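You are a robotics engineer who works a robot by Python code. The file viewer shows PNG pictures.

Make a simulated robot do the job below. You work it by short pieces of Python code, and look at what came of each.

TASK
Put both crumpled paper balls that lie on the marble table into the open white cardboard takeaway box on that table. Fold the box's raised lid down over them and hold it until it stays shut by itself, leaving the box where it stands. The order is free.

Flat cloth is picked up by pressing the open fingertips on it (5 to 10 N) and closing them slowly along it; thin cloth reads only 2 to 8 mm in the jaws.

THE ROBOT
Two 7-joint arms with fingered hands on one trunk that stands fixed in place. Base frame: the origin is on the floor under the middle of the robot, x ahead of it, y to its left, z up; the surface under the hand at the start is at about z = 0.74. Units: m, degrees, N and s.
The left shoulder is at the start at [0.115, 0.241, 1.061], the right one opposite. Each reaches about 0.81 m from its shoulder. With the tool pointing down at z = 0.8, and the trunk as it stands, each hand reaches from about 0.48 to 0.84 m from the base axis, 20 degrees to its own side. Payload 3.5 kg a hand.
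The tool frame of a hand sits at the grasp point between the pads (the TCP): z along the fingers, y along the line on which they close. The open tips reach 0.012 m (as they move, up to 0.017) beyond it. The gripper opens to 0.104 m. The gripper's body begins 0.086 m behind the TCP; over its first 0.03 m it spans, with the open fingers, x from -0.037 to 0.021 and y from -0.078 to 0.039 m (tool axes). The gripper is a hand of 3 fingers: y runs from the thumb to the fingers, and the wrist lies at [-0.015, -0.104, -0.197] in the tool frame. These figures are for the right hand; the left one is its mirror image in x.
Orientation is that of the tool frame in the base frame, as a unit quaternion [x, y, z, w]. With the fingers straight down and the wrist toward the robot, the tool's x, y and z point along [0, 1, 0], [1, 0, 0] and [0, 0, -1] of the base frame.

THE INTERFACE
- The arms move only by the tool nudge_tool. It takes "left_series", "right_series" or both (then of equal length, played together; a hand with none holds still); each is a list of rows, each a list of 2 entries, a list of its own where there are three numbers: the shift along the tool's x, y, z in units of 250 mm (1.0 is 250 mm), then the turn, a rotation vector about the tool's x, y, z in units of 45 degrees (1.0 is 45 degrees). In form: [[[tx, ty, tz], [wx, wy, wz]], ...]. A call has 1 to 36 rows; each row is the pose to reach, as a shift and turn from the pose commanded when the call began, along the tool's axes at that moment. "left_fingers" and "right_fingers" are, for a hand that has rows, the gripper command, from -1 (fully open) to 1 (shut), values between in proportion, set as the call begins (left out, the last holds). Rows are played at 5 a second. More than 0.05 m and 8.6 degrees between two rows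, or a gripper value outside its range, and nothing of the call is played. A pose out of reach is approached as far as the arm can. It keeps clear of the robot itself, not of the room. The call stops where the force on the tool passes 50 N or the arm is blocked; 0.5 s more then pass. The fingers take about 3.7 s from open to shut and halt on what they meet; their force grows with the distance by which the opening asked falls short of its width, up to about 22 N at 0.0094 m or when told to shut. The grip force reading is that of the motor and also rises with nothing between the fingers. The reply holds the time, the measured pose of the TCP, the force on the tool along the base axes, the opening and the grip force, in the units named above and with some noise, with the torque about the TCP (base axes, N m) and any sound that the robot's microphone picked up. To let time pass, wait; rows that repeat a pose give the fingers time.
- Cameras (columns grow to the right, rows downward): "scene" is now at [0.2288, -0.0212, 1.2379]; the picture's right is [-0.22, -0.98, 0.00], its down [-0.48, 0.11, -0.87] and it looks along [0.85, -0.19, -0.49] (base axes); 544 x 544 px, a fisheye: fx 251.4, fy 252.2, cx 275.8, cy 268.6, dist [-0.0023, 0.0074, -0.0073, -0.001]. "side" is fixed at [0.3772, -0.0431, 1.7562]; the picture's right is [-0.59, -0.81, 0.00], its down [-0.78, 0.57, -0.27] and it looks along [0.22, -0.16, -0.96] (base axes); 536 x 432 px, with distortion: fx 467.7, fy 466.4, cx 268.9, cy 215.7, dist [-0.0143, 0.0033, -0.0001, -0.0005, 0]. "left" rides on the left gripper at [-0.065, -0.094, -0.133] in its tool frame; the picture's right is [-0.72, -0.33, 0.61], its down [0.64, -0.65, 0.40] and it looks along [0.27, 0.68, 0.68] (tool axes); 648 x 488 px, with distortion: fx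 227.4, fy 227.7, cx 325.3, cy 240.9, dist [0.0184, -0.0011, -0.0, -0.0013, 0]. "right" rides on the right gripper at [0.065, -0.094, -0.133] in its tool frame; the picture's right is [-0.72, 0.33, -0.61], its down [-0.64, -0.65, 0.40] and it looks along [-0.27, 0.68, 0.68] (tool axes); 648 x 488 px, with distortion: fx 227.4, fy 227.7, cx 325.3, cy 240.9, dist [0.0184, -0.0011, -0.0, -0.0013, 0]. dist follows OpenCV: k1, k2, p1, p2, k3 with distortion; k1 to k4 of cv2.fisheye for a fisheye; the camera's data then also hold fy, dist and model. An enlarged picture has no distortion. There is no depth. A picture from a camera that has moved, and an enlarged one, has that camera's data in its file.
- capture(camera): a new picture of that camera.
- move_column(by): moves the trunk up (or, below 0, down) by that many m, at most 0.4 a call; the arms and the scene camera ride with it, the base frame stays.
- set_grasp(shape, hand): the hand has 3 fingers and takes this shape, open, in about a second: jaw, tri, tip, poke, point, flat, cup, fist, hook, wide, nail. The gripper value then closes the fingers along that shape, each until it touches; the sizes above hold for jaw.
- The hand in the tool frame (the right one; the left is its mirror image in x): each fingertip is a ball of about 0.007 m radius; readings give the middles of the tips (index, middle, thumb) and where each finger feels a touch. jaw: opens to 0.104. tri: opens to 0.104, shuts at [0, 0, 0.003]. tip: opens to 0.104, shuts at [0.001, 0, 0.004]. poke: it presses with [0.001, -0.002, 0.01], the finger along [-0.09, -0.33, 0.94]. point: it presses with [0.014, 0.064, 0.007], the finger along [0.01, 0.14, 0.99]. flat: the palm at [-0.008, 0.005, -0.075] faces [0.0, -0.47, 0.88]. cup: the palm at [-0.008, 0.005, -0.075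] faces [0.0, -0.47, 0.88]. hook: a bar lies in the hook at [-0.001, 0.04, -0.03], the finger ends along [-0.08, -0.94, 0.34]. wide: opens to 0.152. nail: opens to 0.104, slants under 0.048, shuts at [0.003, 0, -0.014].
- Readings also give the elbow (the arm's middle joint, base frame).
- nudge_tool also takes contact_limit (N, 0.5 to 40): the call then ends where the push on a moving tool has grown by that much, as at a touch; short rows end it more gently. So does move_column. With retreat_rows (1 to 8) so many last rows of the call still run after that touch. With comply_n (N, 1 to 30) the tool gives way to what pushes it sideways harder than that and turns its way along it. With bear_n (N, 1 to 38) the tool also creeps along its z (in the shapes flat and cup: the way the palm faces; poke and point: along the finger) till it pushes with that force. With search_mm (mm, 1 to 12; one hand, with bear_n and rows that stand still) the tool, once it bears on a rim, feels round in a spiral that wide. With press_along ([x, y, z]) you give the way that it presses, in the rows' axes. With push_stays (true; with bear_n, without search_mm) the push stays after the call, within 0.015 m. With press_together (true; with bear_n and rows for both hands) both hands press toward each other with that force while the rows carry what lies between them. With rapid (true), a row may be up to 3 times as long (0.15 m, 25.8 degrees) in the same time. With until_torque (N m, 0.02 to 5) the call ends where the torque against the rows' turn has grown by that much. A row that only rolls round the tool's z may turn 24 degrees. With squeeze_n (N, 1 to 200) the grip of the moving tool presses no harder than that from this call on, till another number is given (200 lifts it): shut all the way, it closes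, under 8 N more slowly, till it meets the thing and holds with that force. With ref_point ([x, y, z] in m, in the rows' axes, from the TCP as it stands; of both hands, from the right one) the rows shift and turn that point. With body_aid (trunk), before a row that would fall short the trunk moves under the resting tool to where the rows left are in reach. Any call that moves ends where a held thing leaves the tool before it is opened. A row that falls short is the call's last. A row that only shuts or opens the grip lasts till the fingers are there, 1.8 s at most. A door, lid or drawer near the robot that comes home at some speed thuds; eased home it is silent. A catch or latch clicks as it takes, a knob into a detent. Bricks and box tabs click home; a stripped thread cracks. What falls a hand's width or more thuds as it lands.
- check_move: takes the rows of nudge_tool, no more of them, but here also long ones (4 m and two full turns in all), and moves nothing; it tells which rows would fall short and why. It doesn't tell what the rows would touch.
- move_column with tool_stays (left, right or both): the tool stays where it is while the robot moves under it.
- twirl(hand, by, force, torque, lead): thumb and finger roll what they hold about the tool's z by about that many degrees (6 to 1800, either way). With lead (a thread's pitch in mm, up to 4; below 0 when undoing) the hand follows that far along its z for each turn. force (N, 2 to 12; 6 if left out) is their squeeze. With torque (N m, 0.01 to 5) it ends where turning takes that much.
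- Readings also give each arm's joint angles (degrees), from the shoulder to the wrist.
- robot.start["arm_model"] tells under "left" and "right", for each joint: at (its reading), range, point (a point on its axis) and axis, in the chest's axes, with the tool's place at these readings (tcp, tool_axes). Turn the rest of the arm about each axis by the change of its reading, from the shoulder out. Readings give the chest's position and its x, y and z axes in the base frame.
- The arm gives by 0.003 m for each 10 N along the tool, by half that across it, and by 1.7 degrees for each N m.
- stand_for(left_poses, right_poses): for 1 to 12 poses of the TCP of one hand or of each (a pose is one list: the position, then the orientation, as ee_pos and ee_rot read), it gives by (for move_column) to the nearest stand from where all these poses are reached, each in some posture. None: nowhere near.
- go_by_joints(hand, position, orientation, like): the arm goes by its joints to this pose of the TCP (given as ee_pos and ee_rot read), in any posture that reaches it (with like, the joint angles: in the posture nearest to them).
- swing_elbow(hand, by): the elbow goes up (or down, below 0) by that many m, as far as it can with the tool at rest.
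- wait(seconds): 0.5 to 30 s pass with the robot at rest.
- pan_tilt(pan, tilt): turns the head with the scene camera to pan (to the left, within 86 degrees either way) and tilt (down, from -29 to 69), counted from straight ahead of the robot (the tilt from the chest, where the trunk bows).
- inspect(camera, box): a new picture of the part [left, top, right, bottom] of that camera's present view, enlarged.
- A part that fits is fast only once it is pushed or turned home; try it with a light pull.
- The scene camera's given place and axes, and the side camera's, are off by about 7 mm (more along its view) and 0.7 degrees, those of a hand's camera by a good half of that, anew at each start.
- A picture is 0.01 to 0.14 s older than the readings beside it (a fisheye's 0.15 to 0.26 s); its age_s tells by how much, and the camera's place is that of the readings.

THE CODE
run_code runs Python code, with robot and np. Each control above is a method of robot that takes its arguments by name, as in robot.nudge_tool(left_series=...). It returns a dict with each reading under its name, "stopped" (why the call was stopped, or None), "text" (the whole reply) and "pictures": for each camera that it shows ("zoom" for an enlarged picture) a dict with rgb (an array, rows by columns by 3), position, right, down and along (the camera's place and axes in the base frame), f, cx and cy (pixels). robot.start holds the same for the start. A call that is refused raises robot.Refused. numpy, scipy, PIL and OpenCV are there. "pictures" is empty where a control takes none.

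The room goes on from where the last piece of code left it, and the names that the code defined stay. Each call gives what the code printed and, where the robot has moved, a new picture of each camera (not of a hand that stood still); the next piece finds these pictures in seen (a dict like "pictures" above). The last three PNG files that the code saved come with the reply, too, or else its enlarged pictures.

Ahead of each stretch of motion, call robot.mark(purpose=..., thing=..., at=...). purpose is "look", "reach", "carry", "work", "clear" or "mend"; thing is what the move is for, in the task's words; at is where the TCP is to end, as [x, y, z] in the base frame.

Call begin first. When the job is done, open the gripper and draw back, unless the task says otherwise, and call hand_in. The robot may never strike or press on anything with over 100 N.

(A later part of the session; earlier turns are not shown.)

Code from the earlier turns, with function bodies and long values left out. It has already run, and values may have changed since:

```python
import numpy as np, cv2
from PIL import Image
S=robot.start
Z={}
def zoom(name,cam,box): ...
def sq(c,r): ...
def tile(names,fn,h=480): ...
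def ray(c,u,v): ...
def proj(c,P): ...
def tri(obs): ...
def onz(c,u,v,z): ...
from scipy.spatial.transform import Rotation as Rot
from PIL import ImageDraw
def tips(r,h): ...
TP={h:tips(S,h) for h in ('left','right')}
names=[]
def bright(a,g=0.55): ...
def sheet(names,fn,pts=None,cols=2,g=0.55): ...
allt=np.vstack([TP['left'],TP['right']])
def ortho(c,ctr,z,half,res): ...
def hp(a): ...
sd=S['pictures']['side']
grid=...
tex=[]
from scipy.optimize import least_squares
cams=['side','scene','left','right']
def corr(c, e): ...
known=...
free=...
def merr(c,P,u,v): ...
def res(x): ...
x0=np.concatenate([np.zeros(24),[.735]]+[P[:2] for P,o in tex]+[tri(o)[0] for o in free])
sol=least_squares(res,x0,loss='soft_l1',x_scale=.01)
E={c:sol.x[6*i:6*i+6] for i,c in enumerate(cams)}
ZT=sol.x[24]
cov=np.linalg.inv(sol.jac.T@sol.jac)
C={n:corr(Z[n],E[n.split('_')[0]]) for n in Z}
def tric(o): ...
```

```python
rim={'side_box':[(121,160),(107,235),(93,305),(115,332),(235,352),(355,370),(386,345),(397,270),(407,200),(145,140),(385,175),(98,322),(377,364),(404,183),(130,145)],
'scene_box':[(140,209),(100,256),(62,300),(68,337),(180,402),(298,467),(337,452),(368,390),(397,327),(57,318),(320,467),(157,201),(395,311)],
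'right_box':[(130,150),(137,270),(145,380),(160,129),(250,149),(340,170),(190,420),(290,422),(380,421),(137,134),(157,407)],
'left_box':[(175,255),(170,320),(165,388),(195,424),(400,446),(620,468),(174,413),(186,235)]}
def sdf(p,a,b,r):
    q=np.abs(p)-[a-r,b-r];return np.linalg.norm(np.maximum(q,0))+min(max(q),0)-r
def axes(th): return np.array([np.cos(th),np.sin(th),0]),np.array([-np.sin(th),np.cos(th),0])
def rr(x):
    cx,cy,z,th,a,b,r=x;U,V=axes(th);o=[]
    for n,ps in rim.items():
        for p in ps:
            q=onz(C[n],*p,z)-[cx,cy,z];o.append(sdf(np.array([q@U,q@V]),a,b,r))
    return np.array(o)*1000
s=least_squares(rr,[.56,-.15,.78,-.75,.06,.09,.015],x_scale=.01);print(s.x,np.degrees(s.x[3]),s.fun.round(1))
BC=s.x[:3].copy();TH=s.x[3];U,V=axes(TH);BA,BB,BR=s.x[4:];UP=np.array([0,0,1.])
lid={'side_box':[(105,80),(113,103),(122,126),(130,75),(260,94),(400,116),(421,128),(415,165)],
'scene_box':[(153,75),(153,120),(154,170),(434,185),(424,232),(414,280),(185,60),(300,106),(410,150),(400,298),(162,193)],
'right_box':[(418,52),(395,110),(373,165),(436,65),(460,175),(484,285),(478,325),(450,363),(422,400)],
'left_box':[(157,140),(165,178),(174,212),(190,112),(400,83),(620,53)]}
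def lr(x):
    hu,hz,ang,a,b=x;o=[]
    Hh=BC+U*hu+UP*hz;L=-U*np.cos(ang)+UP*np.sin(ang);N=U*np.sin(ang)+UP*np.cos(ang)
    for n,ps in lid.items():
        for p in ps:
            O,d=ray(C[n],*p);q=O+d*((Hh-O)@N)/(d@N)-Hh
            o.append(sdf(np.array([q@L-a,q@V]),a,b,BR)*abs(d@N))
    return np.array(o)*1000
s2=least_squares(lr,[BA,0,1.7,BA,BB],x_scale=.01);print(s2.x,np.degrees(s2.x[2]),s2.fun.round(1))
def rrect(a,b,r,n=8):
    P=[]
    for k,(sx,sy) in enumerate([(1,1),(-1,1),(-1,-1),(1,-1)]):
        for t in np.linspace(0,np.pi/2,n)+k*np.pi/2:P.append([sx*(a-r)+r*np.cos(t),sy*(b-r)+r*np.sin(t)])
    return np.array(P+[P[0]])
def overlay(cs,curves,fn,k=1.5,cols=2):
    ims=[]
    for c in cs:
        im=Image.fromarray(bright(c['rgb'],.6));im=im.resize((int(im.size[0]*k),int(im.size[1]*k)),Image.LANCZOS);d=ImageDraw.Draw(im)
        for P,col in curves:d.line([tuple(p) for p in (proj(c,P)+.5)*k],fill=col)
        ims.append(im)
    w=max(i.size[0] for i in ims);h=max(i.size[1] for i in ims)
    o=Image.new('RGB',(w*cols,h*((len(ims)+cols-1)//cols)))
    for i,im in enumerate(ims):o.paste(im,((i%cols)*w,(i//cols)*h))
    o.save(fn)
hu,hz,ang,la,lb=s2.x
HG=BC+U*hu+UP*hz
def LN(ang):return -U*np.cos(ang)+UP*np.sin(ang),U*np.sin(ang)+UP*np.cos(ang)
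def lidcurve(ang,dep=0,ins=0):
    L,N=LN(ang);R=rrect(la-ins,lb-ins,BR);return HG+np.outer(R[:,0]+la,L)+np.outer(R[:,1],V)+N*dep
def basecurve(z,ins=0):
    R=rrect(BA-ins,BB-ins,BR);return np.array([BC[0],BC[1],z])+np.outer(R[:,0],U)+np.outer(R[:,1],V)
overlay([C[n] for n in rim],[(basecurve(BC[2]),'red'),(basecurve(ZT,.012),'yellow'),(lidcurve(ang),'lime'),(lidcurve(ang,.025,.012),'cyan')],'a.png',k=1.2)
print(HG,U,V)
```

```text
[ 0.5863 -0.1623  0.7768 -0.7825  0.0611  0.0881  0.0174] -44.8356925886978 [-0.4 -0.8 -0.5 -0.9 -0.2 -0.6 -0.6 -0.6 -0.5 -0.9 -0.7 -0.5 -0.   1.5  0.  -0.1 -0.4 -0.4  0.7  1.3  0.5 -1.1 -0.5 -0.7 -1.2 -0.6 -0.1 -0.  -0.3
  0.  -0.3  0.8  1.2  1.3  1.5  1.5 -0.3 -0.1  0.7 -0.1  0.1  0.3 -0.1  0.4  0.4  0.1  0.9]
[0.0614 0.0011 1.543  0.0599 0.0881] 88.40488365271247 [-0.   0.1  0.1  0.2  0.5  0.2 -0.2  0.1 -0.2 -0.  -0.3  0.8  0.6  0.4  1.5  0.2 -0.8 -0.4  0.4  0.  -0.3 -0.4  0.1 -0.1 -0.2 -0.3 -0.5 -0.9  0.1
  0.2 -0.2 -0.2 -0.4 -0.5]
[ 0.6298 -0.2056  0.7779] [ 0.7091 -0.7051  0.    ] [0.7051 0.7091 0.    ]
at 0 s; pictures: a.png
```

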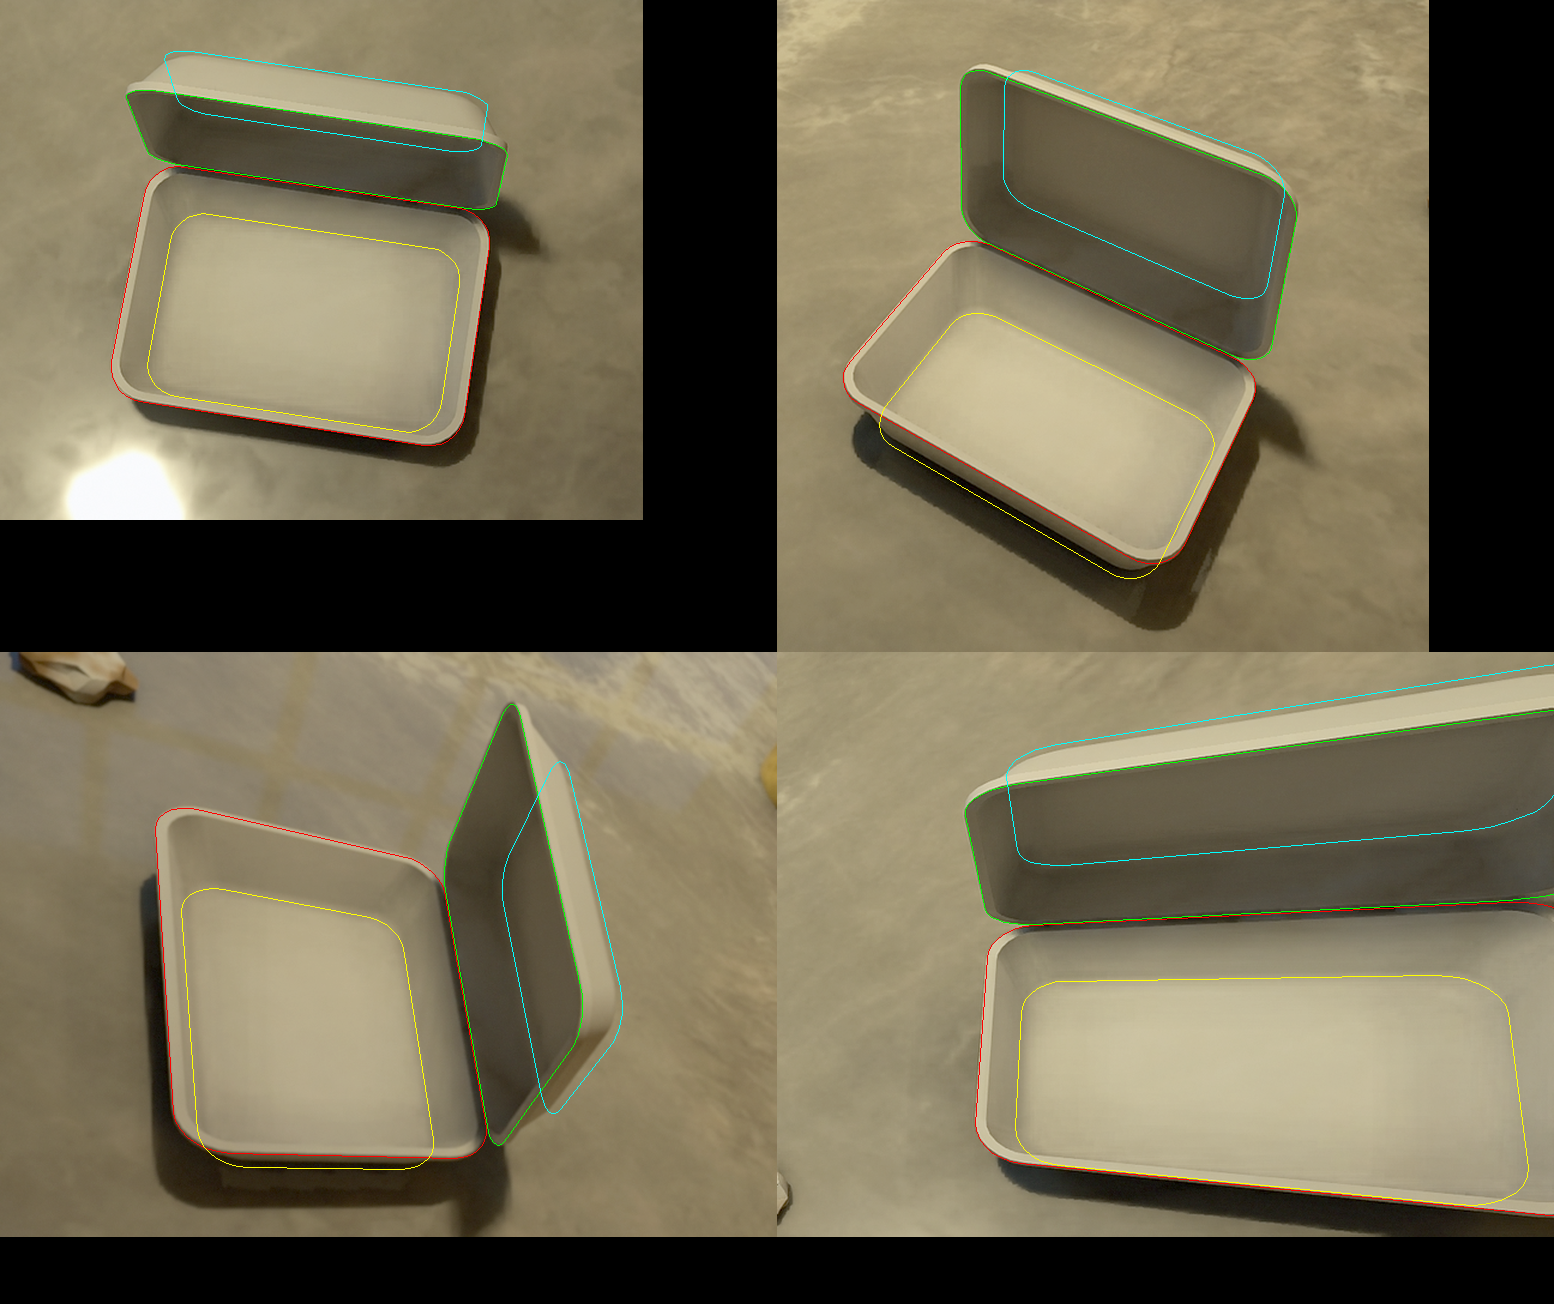

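```python
outl={'side_A':([(333,119),(303,113),(281,124),(230,150),(204,165),(203,202),(181,256),(198,297),(243,312),(290,317),(327,289),(364,238),(368,222),(358,185),(332,152)],.748),
'side_B':([(140,250),(165,215),(180,182),(215,172),(280,133),(335,123),(365,132),(382,165),(378,215),(345,270),(300,318),(230,338),(165,310)],.751)}
for n,(pts,z) in outl.items():
    P=np.array([onz(C[n],*p,z) for p in pts])[:,:2]
    M=cv2.moments((P*1000).astype(np.float32));print(n,'centroid',M['m10']/M['m00'],M['m01']/M['m00'])
    for yaw in range(-60,61,10):
        d=np.array([np.cos(np.radians(yaw)),np.sin(np.radians(yaw))]);e=np.array([-d[1],d[0]]);a=P@d;b=P@e
        print(yaw,round(np.ptp(a),4),round(np.ptp(b),4),d*(a.max()+a.min())/2+e*(b.max()+b.min())/2)
o=[ortho(C['side_A'],[.661,.034],.748,.04,.0002)[::-1,::-1],ortho(C['side_B'],[.673,-.467],.751,.04,.0002)[::-1,::-1]]
Image.fromarray(bright(np.hstack(o),.7)).save('a.png')
R0=Rot.from_matrix(np.array([[0,1,0],[1,0,0],[0,0,-1.]]).T)
def down(yaw,pitch=0): return Rot.from_euler('z',yaw,degrees=True)*R0*Rot.from_euler('x',pitch,degrees=True)
last=S
def pose(h,r=None):
    r=r or last;return np.array(r[h+'_ee_pos']),Rot.from_quat(r[h+'_ee_rot'])
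def rows(h,poses,start=None):
    p0,r0=start or pose(h)
    return [[(r0.inv().apply(np.array(p)-p0)/.25).tolist(),((r0.inv()*r).as_rotvec(degrees=True)/45).tolist()] for p,r in poses]
def bx(u,v,z):return np.array([BC[0],BC[1],z])+U*u+V*v
pr=[([.673,-.467,.85],down(-8)),([.673,-.467,.76],down(-8)),([.62,-.42,.85],down(0)),(bx(-.005,-.035,.85),down(35)),(bx(-.005,-.035,.765),down(35))]
print(robot.check_move(right_series=rows('right',pr))['text'])
pl=[([.661,.034,.85],down(30)),([.661,.034,.758],down(30)),([.661,.034,.85],down(20)),(bx(-.005,.035,.85),down(0)),(bx(-.005,.035,.765),down(0)),(bx(0,0,.93),down(-45)),(bx(.04,0,.88),down(-45)),(bx(-.08,0,.81),down(-45))]
print(robot.check_move(left_series=rows('left',pl))['text'])
```

```text
side_A centroid 660.4791288594719 33.957116309043656
-60 0.0478 0.0401 [0.6616 0.0326]
-50 0.0463 0.0394 [0.6613 0.0322]
-40 0.0458 0.0403 [0.6615 0.0326]
-30 0.0457 0.0415 [0.6614 0.0338]
-20 0.0441 0.0415 [0.6609 0.0349]
-10 0.0413 0.0422 [0.6598 0.0349]
0 0.0401 0.0457 [0.6603 0.0341]
10 0.0402 0.0479 [0.6611 0.0336]
20 0.0397 0.0486 [0.6618 0.0332]
30 0.0401 0.0478 [0.6616 0.0326]
40 0.0394 0.0463 [0.6613 0.0322]
50 0.0403 0.0458 [0.6615 0.0326]
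60 0.0415 0.0457 [0.6614 0.0338]
side_B centroid 673.1228514952288 -466.5976084662001
-60 0.0635 0.0487 [ 0.6753 -0.4676]
-50 0.0615 0.0535 [ 0.6749 -0.4663]
-40 0.0583 0.0573 [ 0.6742 -0.4656]
-30 0.0534 0.061 [ 0.673 -0.466]
-20 0.0479 0.0629 [ 0.6724 -0.467 ]
-10 0.0449 0.0653 [ 0.6716 -0.4673]
0 0.0449 0.0679 [ 0.6727 -0.4679]
10 0.0444 0.0684 [ 0.6745 -0.468 ]
20 0.045 0.0668 [ 0.6751 -0.4679]
30 0.0487 0.0635 [ 0.6753 -0.4676]
40 0.0535 0.0615 [ 0.6749 -0.4663]
50 0.0573 0.0583 [ 0.6742 -0.4656]
60 0.061 0.0534 [ 0.673 -0.466]
every row is in reach
right fingertips at the last pose, as now bent (base frame): [[0.602, -0.145, 0.762], [0.612, -0.158, 0.761], [0.51, -0.217, 0.763]]
every row is in reach
left fingertips at the last pose, as now bent (base frame): [[0.567, -0.152, 0.807], [0.58, -0.14, 0.807], [0.489, -0.065, 0.808]]
at 0 s; pictures: scene, side, a.png
```

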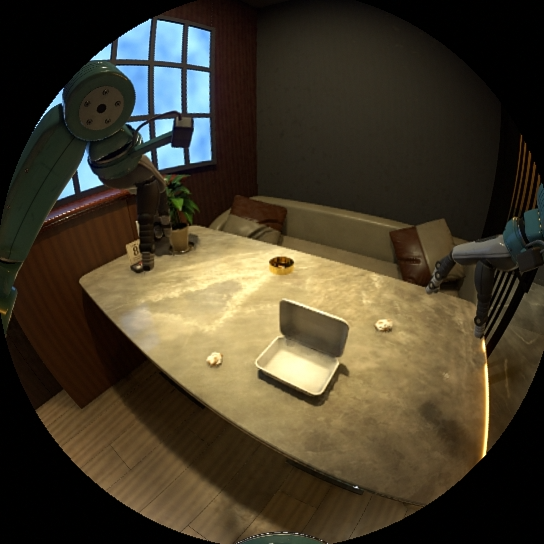

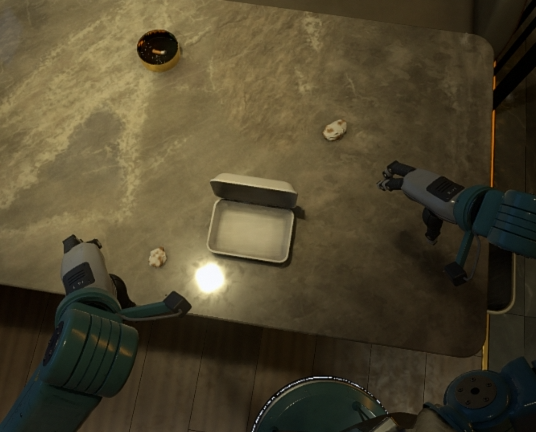

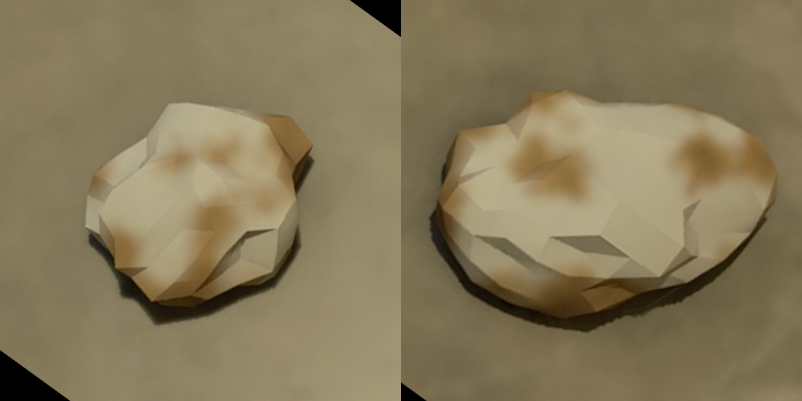

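```python
from scipy.interpolate import PchipInterpolator
def path(h,wps,step=.04,dstep=7.,start=None,n=None):
    p0,r0=start or pose(h)
    P=np.array([p0]+[np.array(w[0],float) for w in wps]);Rv=np.array([np.zeros(3)]+[(r0.inv()*w[1]).as_rotvec(degrees=True) for w in wps])
    d=np.maximum(np.linalg.norm(np.diff(P,axis=0),axis=1)/step,np.linalg.norm(np.diff(Rv,axis=0),axis=1)/dstep)
    s=np.concatenate([[0],np.cumsum(np.maximum(d,1e-6))]);f=PchipInterpolator(s,np.hstack([P,Rv]))
    N=n or max(2,int(np.ceil(s[-1])))
    while True:
        t=np.linspace(0,1,400);v=np.minimum(1,np.minimum(t+.04,1.02-t)/.25);e=np.cumsum(v);e=(e-e[0])/(e[-1]-e[0])
        X=f(np.interp(np.arange(N+1)/N,t,e)*s[-1]);D=np.diff(X,axis=0)
        if n or (np.linalg.norm(D[:,:3],axis=1).max()<=step and np.linalg.norm(D[:,3:],axis=1).max()<=dstep):break
        N+=1
    return [(x[:3],r0*Rot.from_rotvec(x[3:],degrees=True)) for x in X[1:]]
def gap(g):return float(np.clip(1-2*g/.104,-1,1))
def go(h,poses,fingers=None,start=None,**kw):
    global last
    a={h+'_series':rows(h,poses,start)}
    if fingers is not None:a[h+'_fingers']=fingers
    last=robot.nudge_tool(**a,**kw)
    other='left' if h=='right' else 'right'
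    print(len(poses),'rows;','\n'.join(l for l in last['text'].split('\n') if not l.startswith((other,'trunk','chest','head'))))
    print('tips',tips(last,h));return last
pB=np.array([.673,-.4645,.76])
robot.mark(purpose='reach',thing='crumpled paper ball (right of the box)',at=pB.tolist())
ps=path('right',[([.655,-.457,.88],down(0)),([pB[0],pB[1],.795],down(0))])
go('right',ps,fingers=gap(.072))
```

```text
15 rows; time: 3.5
right_ee_pos: [0.6726, -0.4651, 0.7959]
right_ee_rot: [0.707, 0.707, 0.0, -0.001]
right_force: [0.8, -0.1, 0.1]
right_moment: [-0.03, 0.0, 0.0]
right_finger_gap: 0.0735
right_grip_force: 0.1
right_shape: jaw
right_fingertips: [[0.0058, 0.0425, 0.0035], [-0.0104, 0.0432, 0.0035], [-0.0009, -0.0439, 0.0032]]
right_joint angles: [-54.5, 129.3, 36.1, 66.1, 117.5, -25.5, 3.6]
right_elbow: [0.3161, -0.4621, 1.1083]
right joints allow a turn about the tool's z of: [0.0, -30.0]
tips [[ 0.7151 -0.4593  0.7923]
 [ 0.7158 -0.4755  0.7923]
 [ 0.6287 -0.466   0.7928]]
at 3 s; pictures: scene, right, side
```

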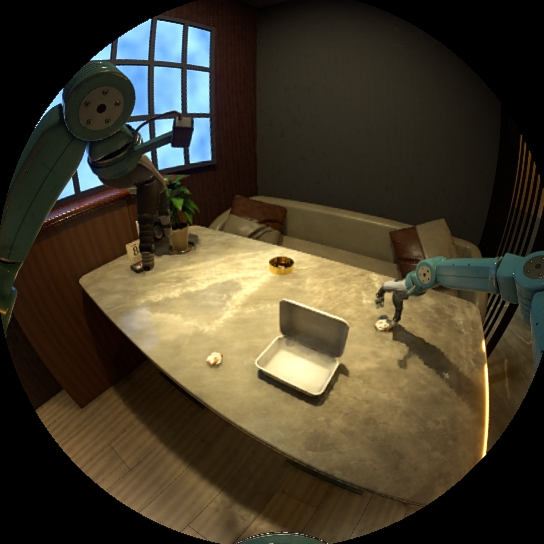

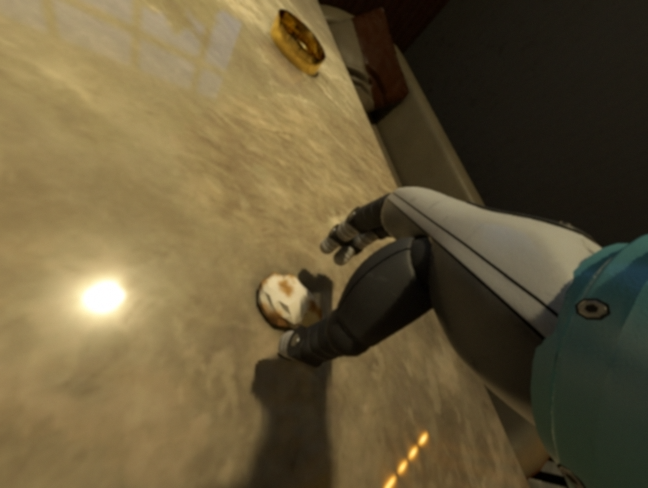

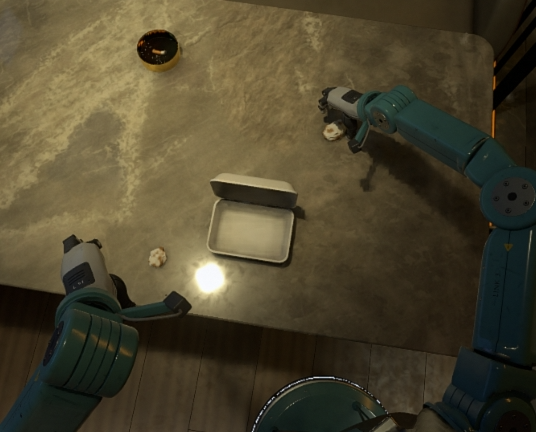

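```python
def zc(name,cam,box):
    zoom(name,cam,box);C[name]=corr(Z[name],E[cam]);return C[name]
def cross(P,r=.002):return [(np.array([P-d*r,P+d*r]),'red') for d in np.eye(3)]
c1=zc('right_B2','right',[235,235,365,370]);c2=zc('scene_B2','scene',[355,275,425,345])
OB=np.array([onz(C['side_B'],*p,.751) for p in outl['side_B'][0]])
overlay([c1,c2],[(OB,'lime')]+cross(np.array([.6609,-.4608,.7609]))+cross(np.array([.6752,-.4528,.762])),'a.png',k=1.2)
```

```text
at 3 s; pictures: a.png
```

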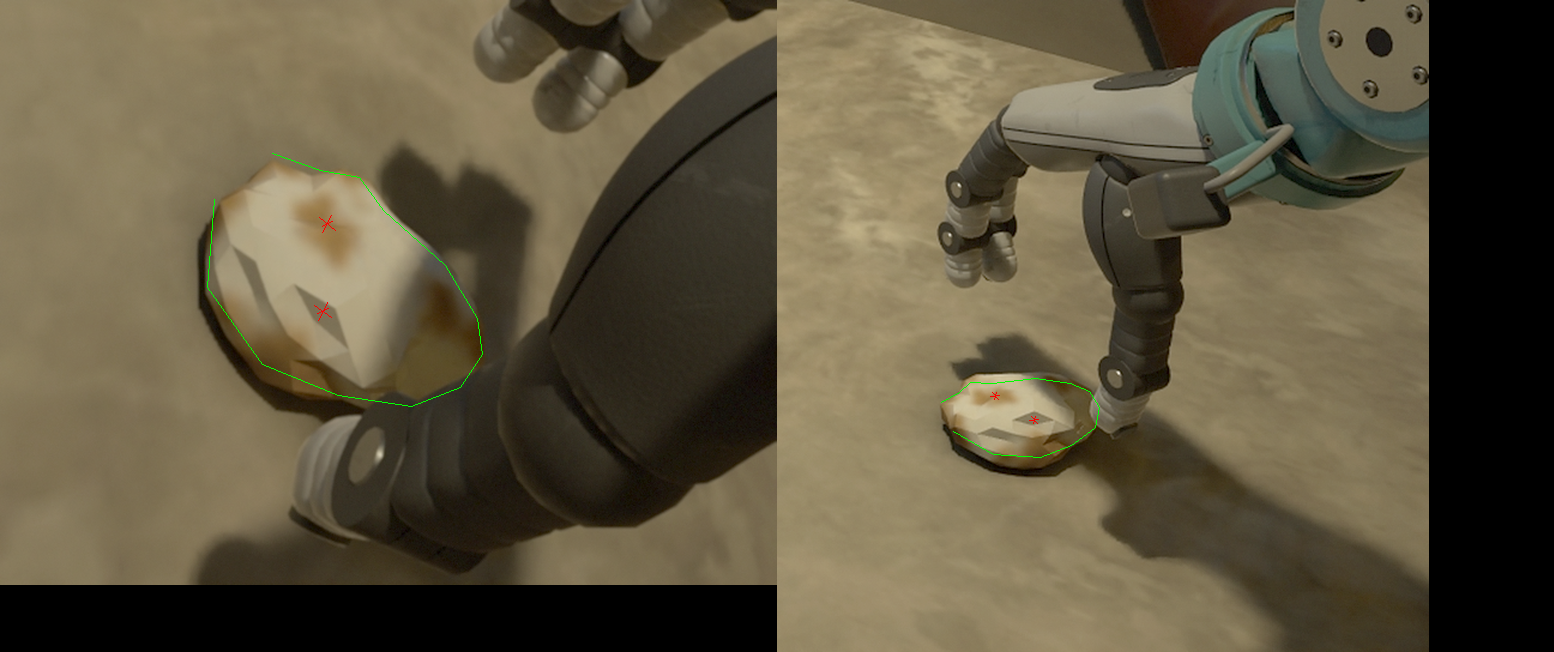

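```python
pB=np.array([.673,-.4645,.753])
robot.mark(purpose='reach',thing='crumpled paper ball (right of the box)',at=pB.tolist())
cmd=(np.array([.673,-.4645,.795]),down(0))
r=go('right',path('right',[(pB,down(0))],step=.012,start=cmd),start=cmd,contact_limit=4)
if not r['stopped']:
    cmd=(pB,down(0))
    r=go('right',[cmd]*5,start=cmd,fingers=1,squeeze_n=5)
```

```text
5 rows; time: 5.7
right_ee_pos: [0.6728, -0.4645, 0.7541]
right_ee_rot: [0.707, 0.707, 0.0, 0.0]
right_force: [0.7, -0.1, -0.2]
right_moment: [0.0, 0.01, 0.02]
right_finger_gap: 0.0735
right_grip_force: 0.0
right_shape: jaw
right_fingertips: [[0.0058, 0.0425, 0.0035], [-0.0104, 0.0432, 0.0035], [-0.0009, -0.0439, 0.0032]]
right_joint angles: [-62.1, 130.3, 38.5, 62.9, 118.7, -21.3, 1.9]
right_elbow: [0.3205, -0.46, 1.0842]
right joints allow a turn about the tool's z of: [0.0, 0.0]
tips [[ 0.7153 -0.4587  0.7506]
 [ 0.716  -0.4749  0.7506]
 [ 0.6289 -0.4654  0.7509]]
5 rows; time: 8.4
right_ee_pos: [0.6727, -0.4645, 0.7538]
right_ee_rot: [0.707, 0.707, 0.0, 0.0]
right_force: [0.0, 0.8, 0.0]
right_mean force: [-0.13, 0.08, 0.08]
right_moment: [0.01, 0.02, -0.03]
right_finger_gap: 0.0338
right_grip_force: 5.0
right_shape: jaw
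right_fingertips: [[0.0057, 0.0187, 0.0036], [-0.0107, 0.0208, 0.0043], [0.0002, -0.0302, 0.0031]]
right_touch: [[0.0049, 0.0149, 0.0016], [-0.0099, 0.0158, 0.0053], [-0.002, -0.0239, 0.0045]]
right_joint angles: [-62.1, 130.3, 38.5, 62.9, 118.7, -21.3, 1.9]
right_elbow: [0.3205, -0.46, 1.0842]
right joints allow a turn about the tool's z of: [0.0, 0.0]
tips [[ 0.6914 -0.4588  0.7502]
 [ 0.6935 -0.4752  0.7495]
 [ 0.6425 -0.4643  0.7507]]
at 8 s; pictures: scene, right, side
```

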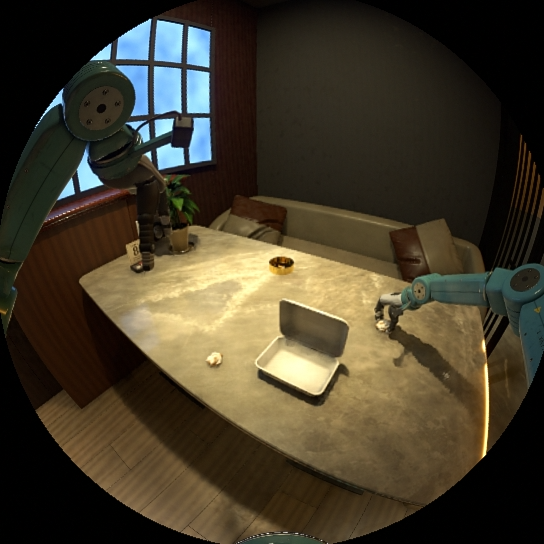

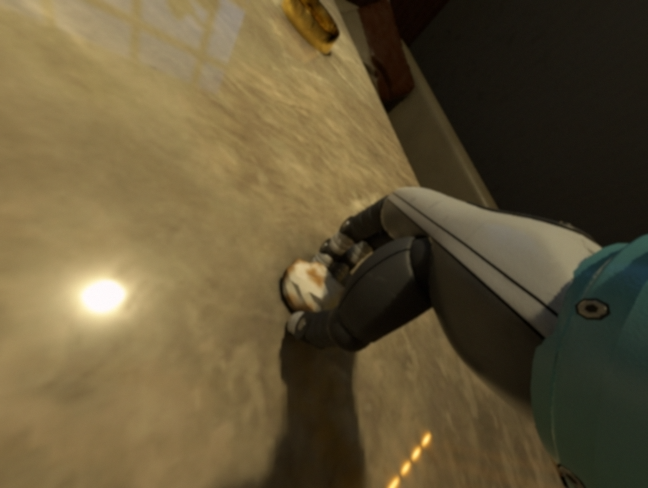

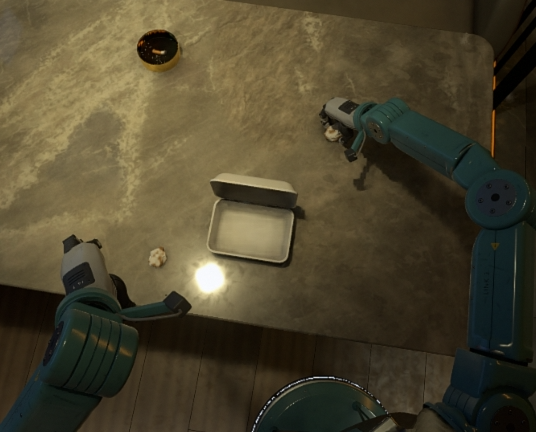

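```python
def handpts(h,ball=True):
    P=[[x,y,z] for x in(-.028,.024) for y,z in [(-.045,.01),(.035,.01),(.05,-.02),(.05,-.05),(-.055,-.04),(-.06,-.08),(.039,-.1),(0,.01)]]
    P+=[[x,y,z] for x in(-.045,.03) for y in(-.1,-.03,.03) for z in(-.09,-.13)]
    P+=[[.065+a,-.094+b,-.133+c] for a in(-.02,.02) for b in(-.02,.02) for c in(-.02,.02)]
    if ball:P+=[[x,y,.014] for x in(-.038,.034) for y in(-.02,.015)]
    P=np.array(P)
    if h=='left':P[:,0]*=-1
    return P
def lidclear(h,ps,ball=True):
    o=[]
    for p,r in ps:
        Q=p+r.apply(handpts(h,ball))-[BC[0],BC[1],0];q=np.stack([Q@U,Q@V,Q[:,2]],1)
        d=np.maximum(np.maximum(np.array([.057,-.088,.74])-q,q-np.array([.084,.088,.899])),0);o.append(np.linalg.norm(d,axis=1).min())
    return np.array(o).round(3)
qB=bx(-.004,-.022,.759)
ps=path('right',[(pB+[-.004,0,.04],down(0)),(bx(.17,-.175,.835),down(14)),(bx(.04,-.17,.84),down(32)),(bx(-.006,-.09,.83),down(40)),(bx(-.004,-.022,.805),down(40))],start=cmd,step=.035)
print(lidclear('right',ps+[(qB,down(40))]))
print(robot.check_move(right_series=rows('right',ps+[(qB,down(40))],cmd))['text'])
```

```text
[0.097 0.097 0.096 0.095 0.094 0.102 0.09  0.073 0.05  0.041 0.039 0.038 0.015 0.016 0.022 0.025 0.021 0.017 0.015 0.013 0.013]
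every row is in reach
right fingertips at the last pose, as now bent (base frame): [[0.578, -0.158, 0.756], [0.591, -0.17, 0.755], [0.545, -0.194, 0.756]]
at 8 s; pictures: scene, side
```

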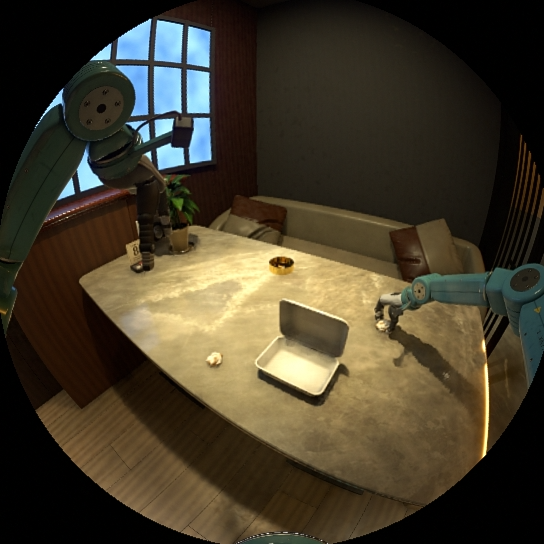

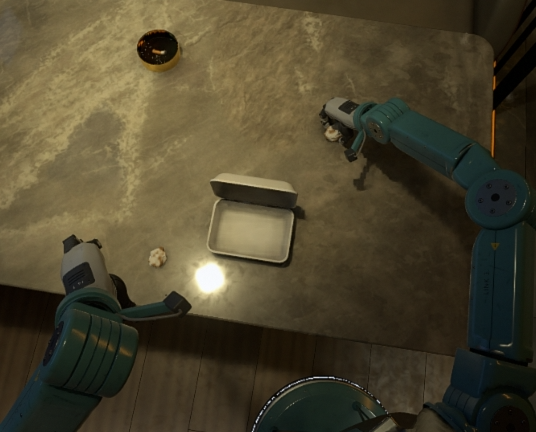

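```python
qB=bx(-.008,-.022,.758)
ps=path('right',[(pB+[-.004,0,.04],down(0)),(bx(.17,-.18,.835),down(14)),(bx(.03,-.175,.84),down(32)),(bx(-.014,-.10,.83),down(40)),(bx(-.008,-.022,.80),down(40))],start=cmd,step=.035)
print(lidclear('right',ps+[(qB,down(40))]))
robot.mark(purpose='carry',thing='crumpled paper ball into the takeaway box',at=qB.tolist())
r=go('right',ps,start=cmd);cmd=ps[-1]
c1=zc('right_t','right',[170,170,420,400]);c2=zc('scene_t','scene',[235,270,375,410])
overlay([c1,c2],[(basecurve(BC[2]),'red'),(lidcurve(ang),'lime')],'a.png',k=1.2)
```

```text
[0.097 0.097 0.096 0.096 0.095 0.103 0.097 0.08  0.059 0.047 0.046 0.049 0.035 0.018 0.03  0.032 0.03  0.026 0.022 0.019 0.017 0.017]
21 rows; time: 13.1
right_ee_pos: [0.5641, -0.1715, 0.8011]
right_ee_rot: [0.422, 0.907, 0.001, -0.001]
right_force: [0.3, 0.2, 0.3]
right_moment: [0.02, 0.0, 0.04]
right_finger_gap: 0.0316
right_grip_force: 4.9
right_shape: jaw
right_fingertips: [[0.0057, 0.0187, 0.0036], [-0.0116, 0.0202, 0.0039], [0.0003, -0.0277, 0.0032]]
right_touch: [[0.005, 0.0142, 0.0008], [-0.0096, 0.0145, 0.0051], [-0.001, -0.022, 0.0041]]
right_joint angles: [-47.0, 139.1, 39.9, 108.8, 76.9, -20.7, 35.8]
right_elbow: [0.339, -0.4218, 1.1517]
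right joints allow a turn about the tool's z of: [0.0, 0.0]
tips [[ 0.5747 -0.1551  0.7975]
 [ 0.587  -0.1674  0.7972]
 [ 0.5427 -0.1891  0.7979]]
at 13 s; pictures: scene, right, side, a.png
```

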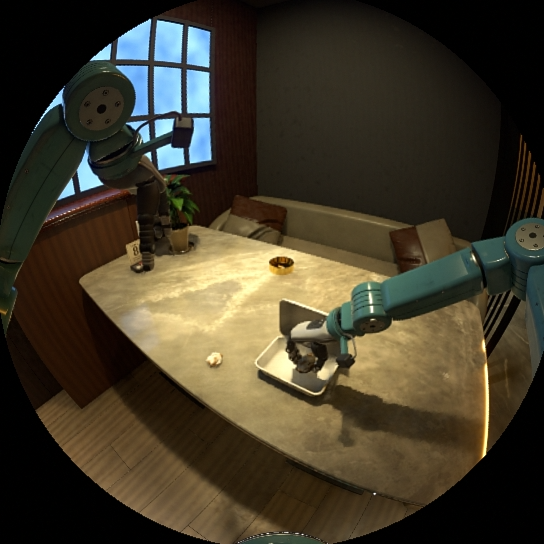

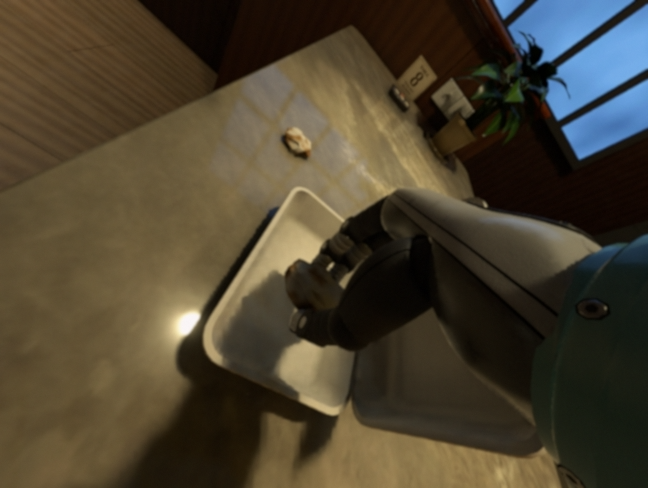

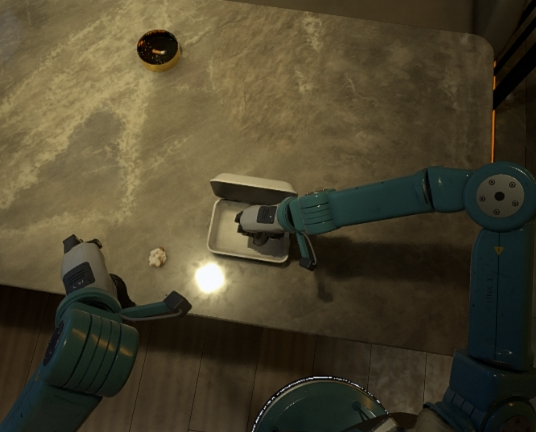

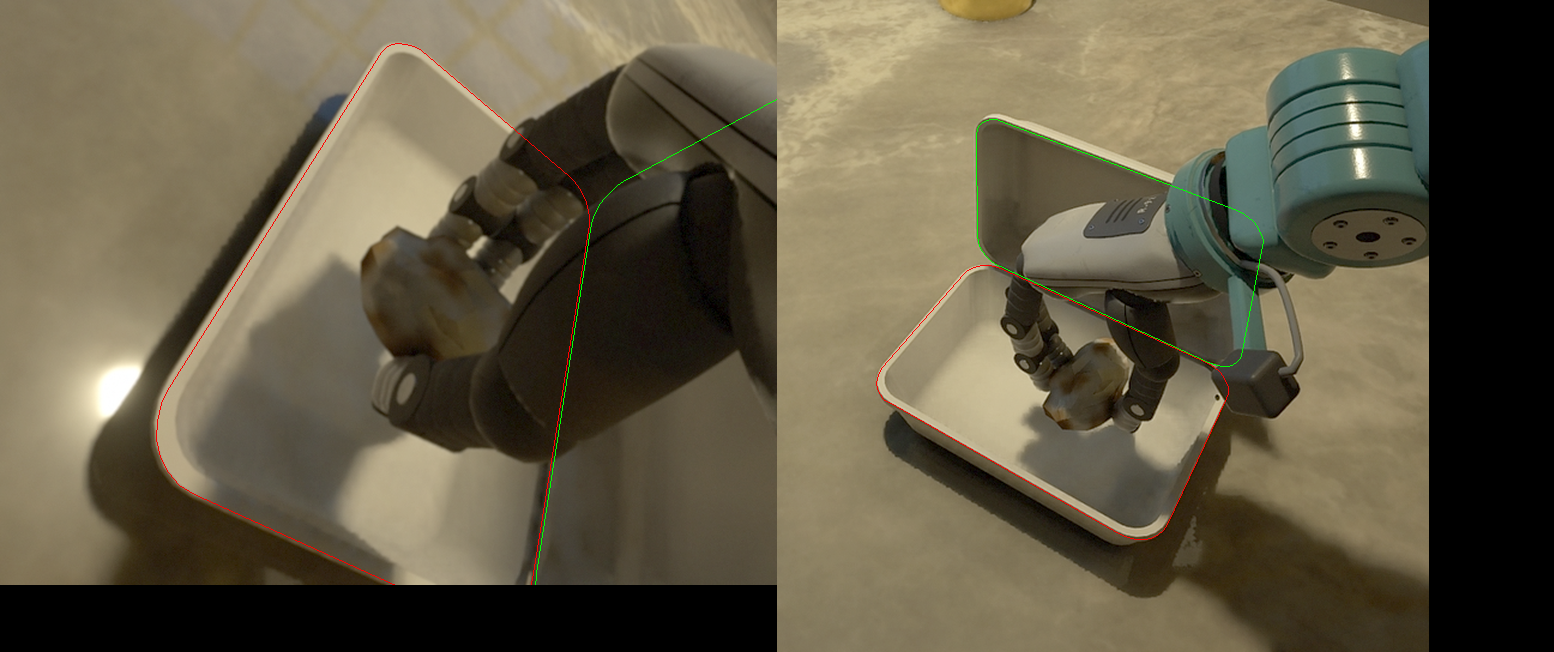

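```python
qB=bx(-.006,-.022,.759)
robot.mark(purpose='carry',thing='crumpled paper ball into the takeaway box',at=qB.tolist())
r=go('right',path('right',[(qB,down(40))],step=.012,start=cmd),start=cmd,contact_limit=2.5)
print(r['stopped'])
cmd=pose('right') if r['stopped'] else (qB,down(40))
robot.mark(purpose='clear',thing='crumpled paper ball in the takeaway box',at=cmd[0].tolist())
r=go('right',[cmd]*3,start=cmd,fingers=gap(.058))
c1=zc('right_t','right',[170,170,420,400]);c2=zc('scene_t','scene',[235,270,375,410])
overlay([c1,c2],[(basecurve(BC[2]),'red'),(lidcurve(ang),'lime')],'a.png',k=1.2)
```

```text
5 rows; time: 15.2
right_ee_pos: [0.5666, -0.1753, 0.757]
right_ee_rot: [0.422, 0.907, 0.001, -0.001]
right_force: [0.3, 0.9, -0.1]
right_moment: [0.0, -0.01, -0.02]
right_finger_gap: 0.0315
right_grip_force: 5.2
right_shape: jaw
right_fingertips: [[0.0057, 0.0187, 0.0036], [-0.0115, 0.0191, 0.0037], [0.0007, -0.0283, 0.0034]]
right_touch: [[0.0046, 0.0136, 0.0012], [-0.0095, 0.0138, 0.0047], [-0.0004, -0.0219, 0.0043]]
right_joint angles: [-55.0, 139.2, 41.7, 105.7, 66.1, -19.2, 42.3]
right_elbow: [0.3476, -0.4211, 1.1207]
right joints allow a turn about the tool's z of: [60.0, 0.0]
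tips [[ 0.5772 -0.1589  0.7534]
 [ 0.5886 -0.1718  0.7533]
 [ 0.5445 -0.193   0.7536]]
None
3 rows; time: 17.0
right_ee_pos: [0.5666, -0.1754, 0.7572]
right_ee_rot: [0.422, 0.907, 0.001, -0.001]
right_force: [0.3, 0.0, -1.3]
right_mean force: [-0.23, -0.02, 0.11]
right_moment: [0.01, -0.01, 0.01]
right_finger_gap: 0.0562
right_grip_force: 0.0
right_shape: jaw
right_fingertips: [[0.0063, 0.035, 0.0047], [-0.0114, 0.0364, 0.0036], [0.0004, -0.0371, 0.0028]]
right_joint angles: [-55.0, 139.2, 41.7, 105.8, 66.0, -19.2, 42.3]
right_elbow: [0.3476, -0.4211, 1.1207]
right joints allow a turn about the tool's z of: [60.0, 0.0]
tips [[ 0.5893 -0.148   0.7526]
 [ 0.6018 -0.1607  0.7536]
 [ 0.538  -0.199   0.7544]]
at 17 s; pictures: scene, right, side, a.png
```

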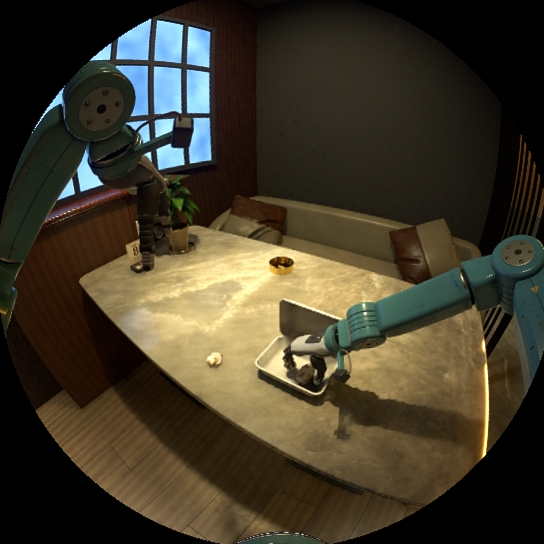

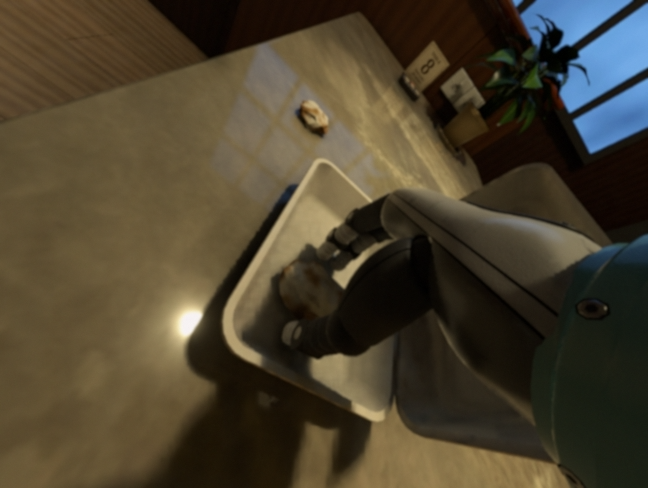

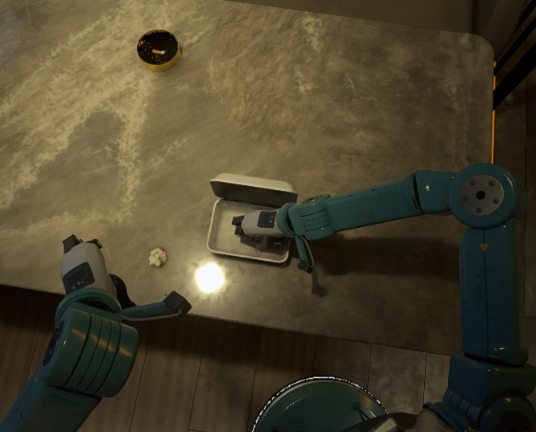

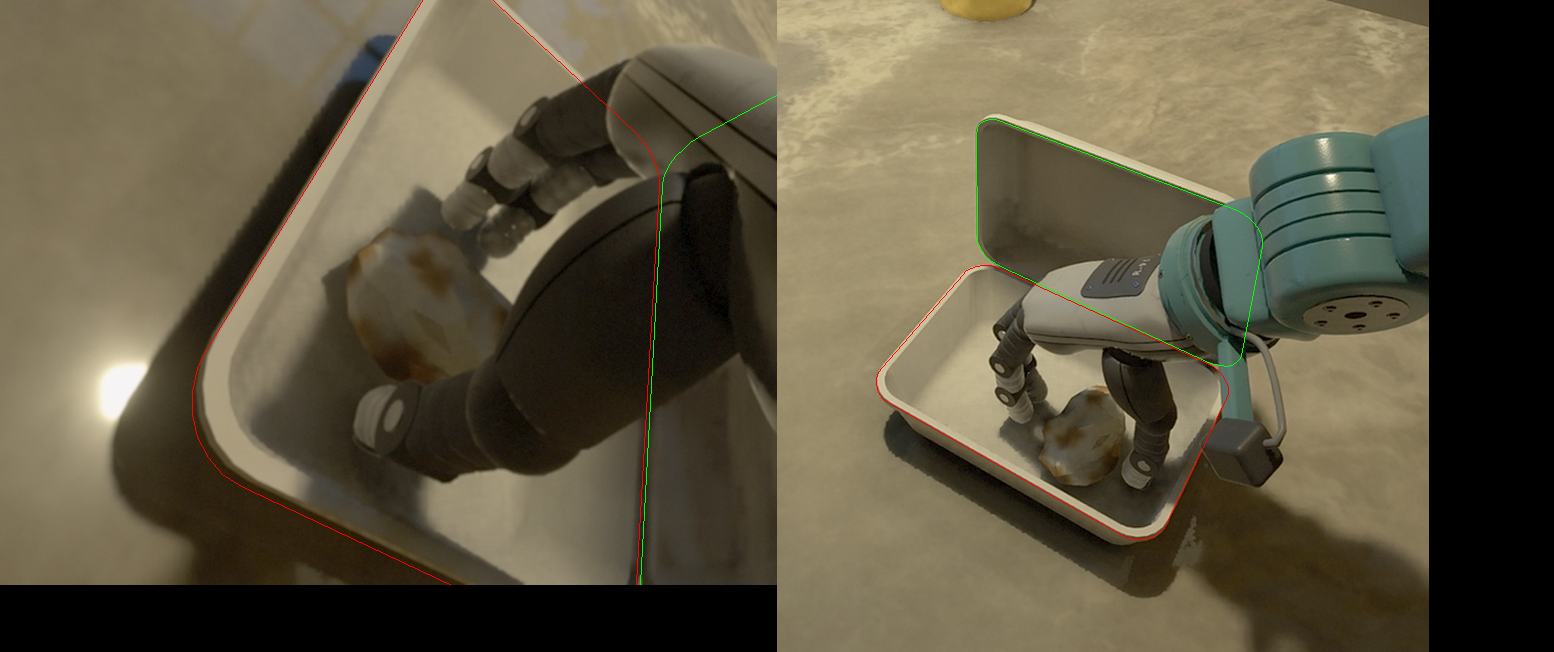

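```python
pA=np.array([.6612,.0330,.7525]);YA=12
restR=np.array([.45,-.37,.93])
wR=[(bx(-.008,-.017,.80),down(40)),(bx(-.018,-.06,.86),down(38)),(restR,down(20))]
wL=[([.652,.036,.89],down(YA-2)),([pA[0],pA[1],.795],down(YA))]
cmdL=pose('left');cmdR=cmd
n=max(len(path('right',wR,start=cmdR,step=.035)),len(path('left',wL,start=cmdL)))
psR=path('right',wR,start=cmdR,n=n);psL=path('left',wL,start=cmdL,n=n)
print(lidclear('right',psR,False))
ck=robot.check_move(right_series=rows('right',psR,cmdR),left_series=rows('left',psL,cmdL));print(ck['text'])
if 'every row is in reach' in ck['text']:
    robot.mark(purpose='reach',thing='crumpled paper ball (left of the box)',at=pA.tolist())
    r=go('left',psL,start=cmdL,fingers=gap(.068),right_series=rows('right',psR,cmdR),right_fingers=-1)
    cmdL=psL[-1];cmdR=psR[-1];print(pose('right')[0],r['chest position'])
    c1=zc('left_A2','left',[285,235,415,370]);c2=zc('scene_t','scene',[185,270,365,420])
    OA=np.array([onz(C['side_A'],*p,.748) for p in outl['side_A'][0]])
    overlay([c1,c2],[(OA,'lime'),(basecurve(BC[2]),'red'),(lidcurve(ang),'lime')]+cross(np.array([.6724,.0114,.7469]))+cross(np.array([.646,.0502,.753]))+cross(np.array([.6537,.0183,.7537])),'a.png',k=1.2)
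```

```text
[0.016 0.017 0.02  0.039 0.041 0.038 0.035 0.031 0.049 0.078 0.093 0.106 0.112]
every row is in reach
left fingertips at the last pose, as now bent (base frame): [[0.721, 0.039, 0.793], [0.718, 0.055, 0.792], [0.605, 0.02, 0.794]]
right fingertips at the last pose, as now bent (base frame): [[0.481, -0.352, 0.926], [0.487, -0.368, 0.926], [0.415, -0.382, 0.927]]
13 rows; time: 20.1
left_ee_pos: [0.6622, 0.0308, 0.7964]
left_ee_rot: [0.629, 0.777, 0.002, 0.002]
left_force: [-0.1, -0.4, 0.4]
left_moment: [-0.02, 0.0, -0.03]
left_finger_gap: 0.0676
left_grip_force: 0.1
left_shape: jaw
left_fingertips: [[-0.0067, 0.0409, 0.0045], [0.0112, 0.041, 0.0044], [0.0004, -0.0426, 0.0027]]
left_joint angles: [93.7, 9.8, -85.6, 74.7, 41.5, -81.4, 79.7]
left_elbow: [0.4099, 0.2648, 1.0006]
left joints allow a turn about the tool's z of: [100.0, -50.0]
tips [[0.7036 0.0328 0.7921]
 [0.7    0.0503 0.7922]
 [0.6205 0.0223 0.7935]]
[ 0.4524 -0.37    0.9293] [0.097, 0.0005, 1.0664]
at 21 s; pictures: scene, right, left, side, a.png
```

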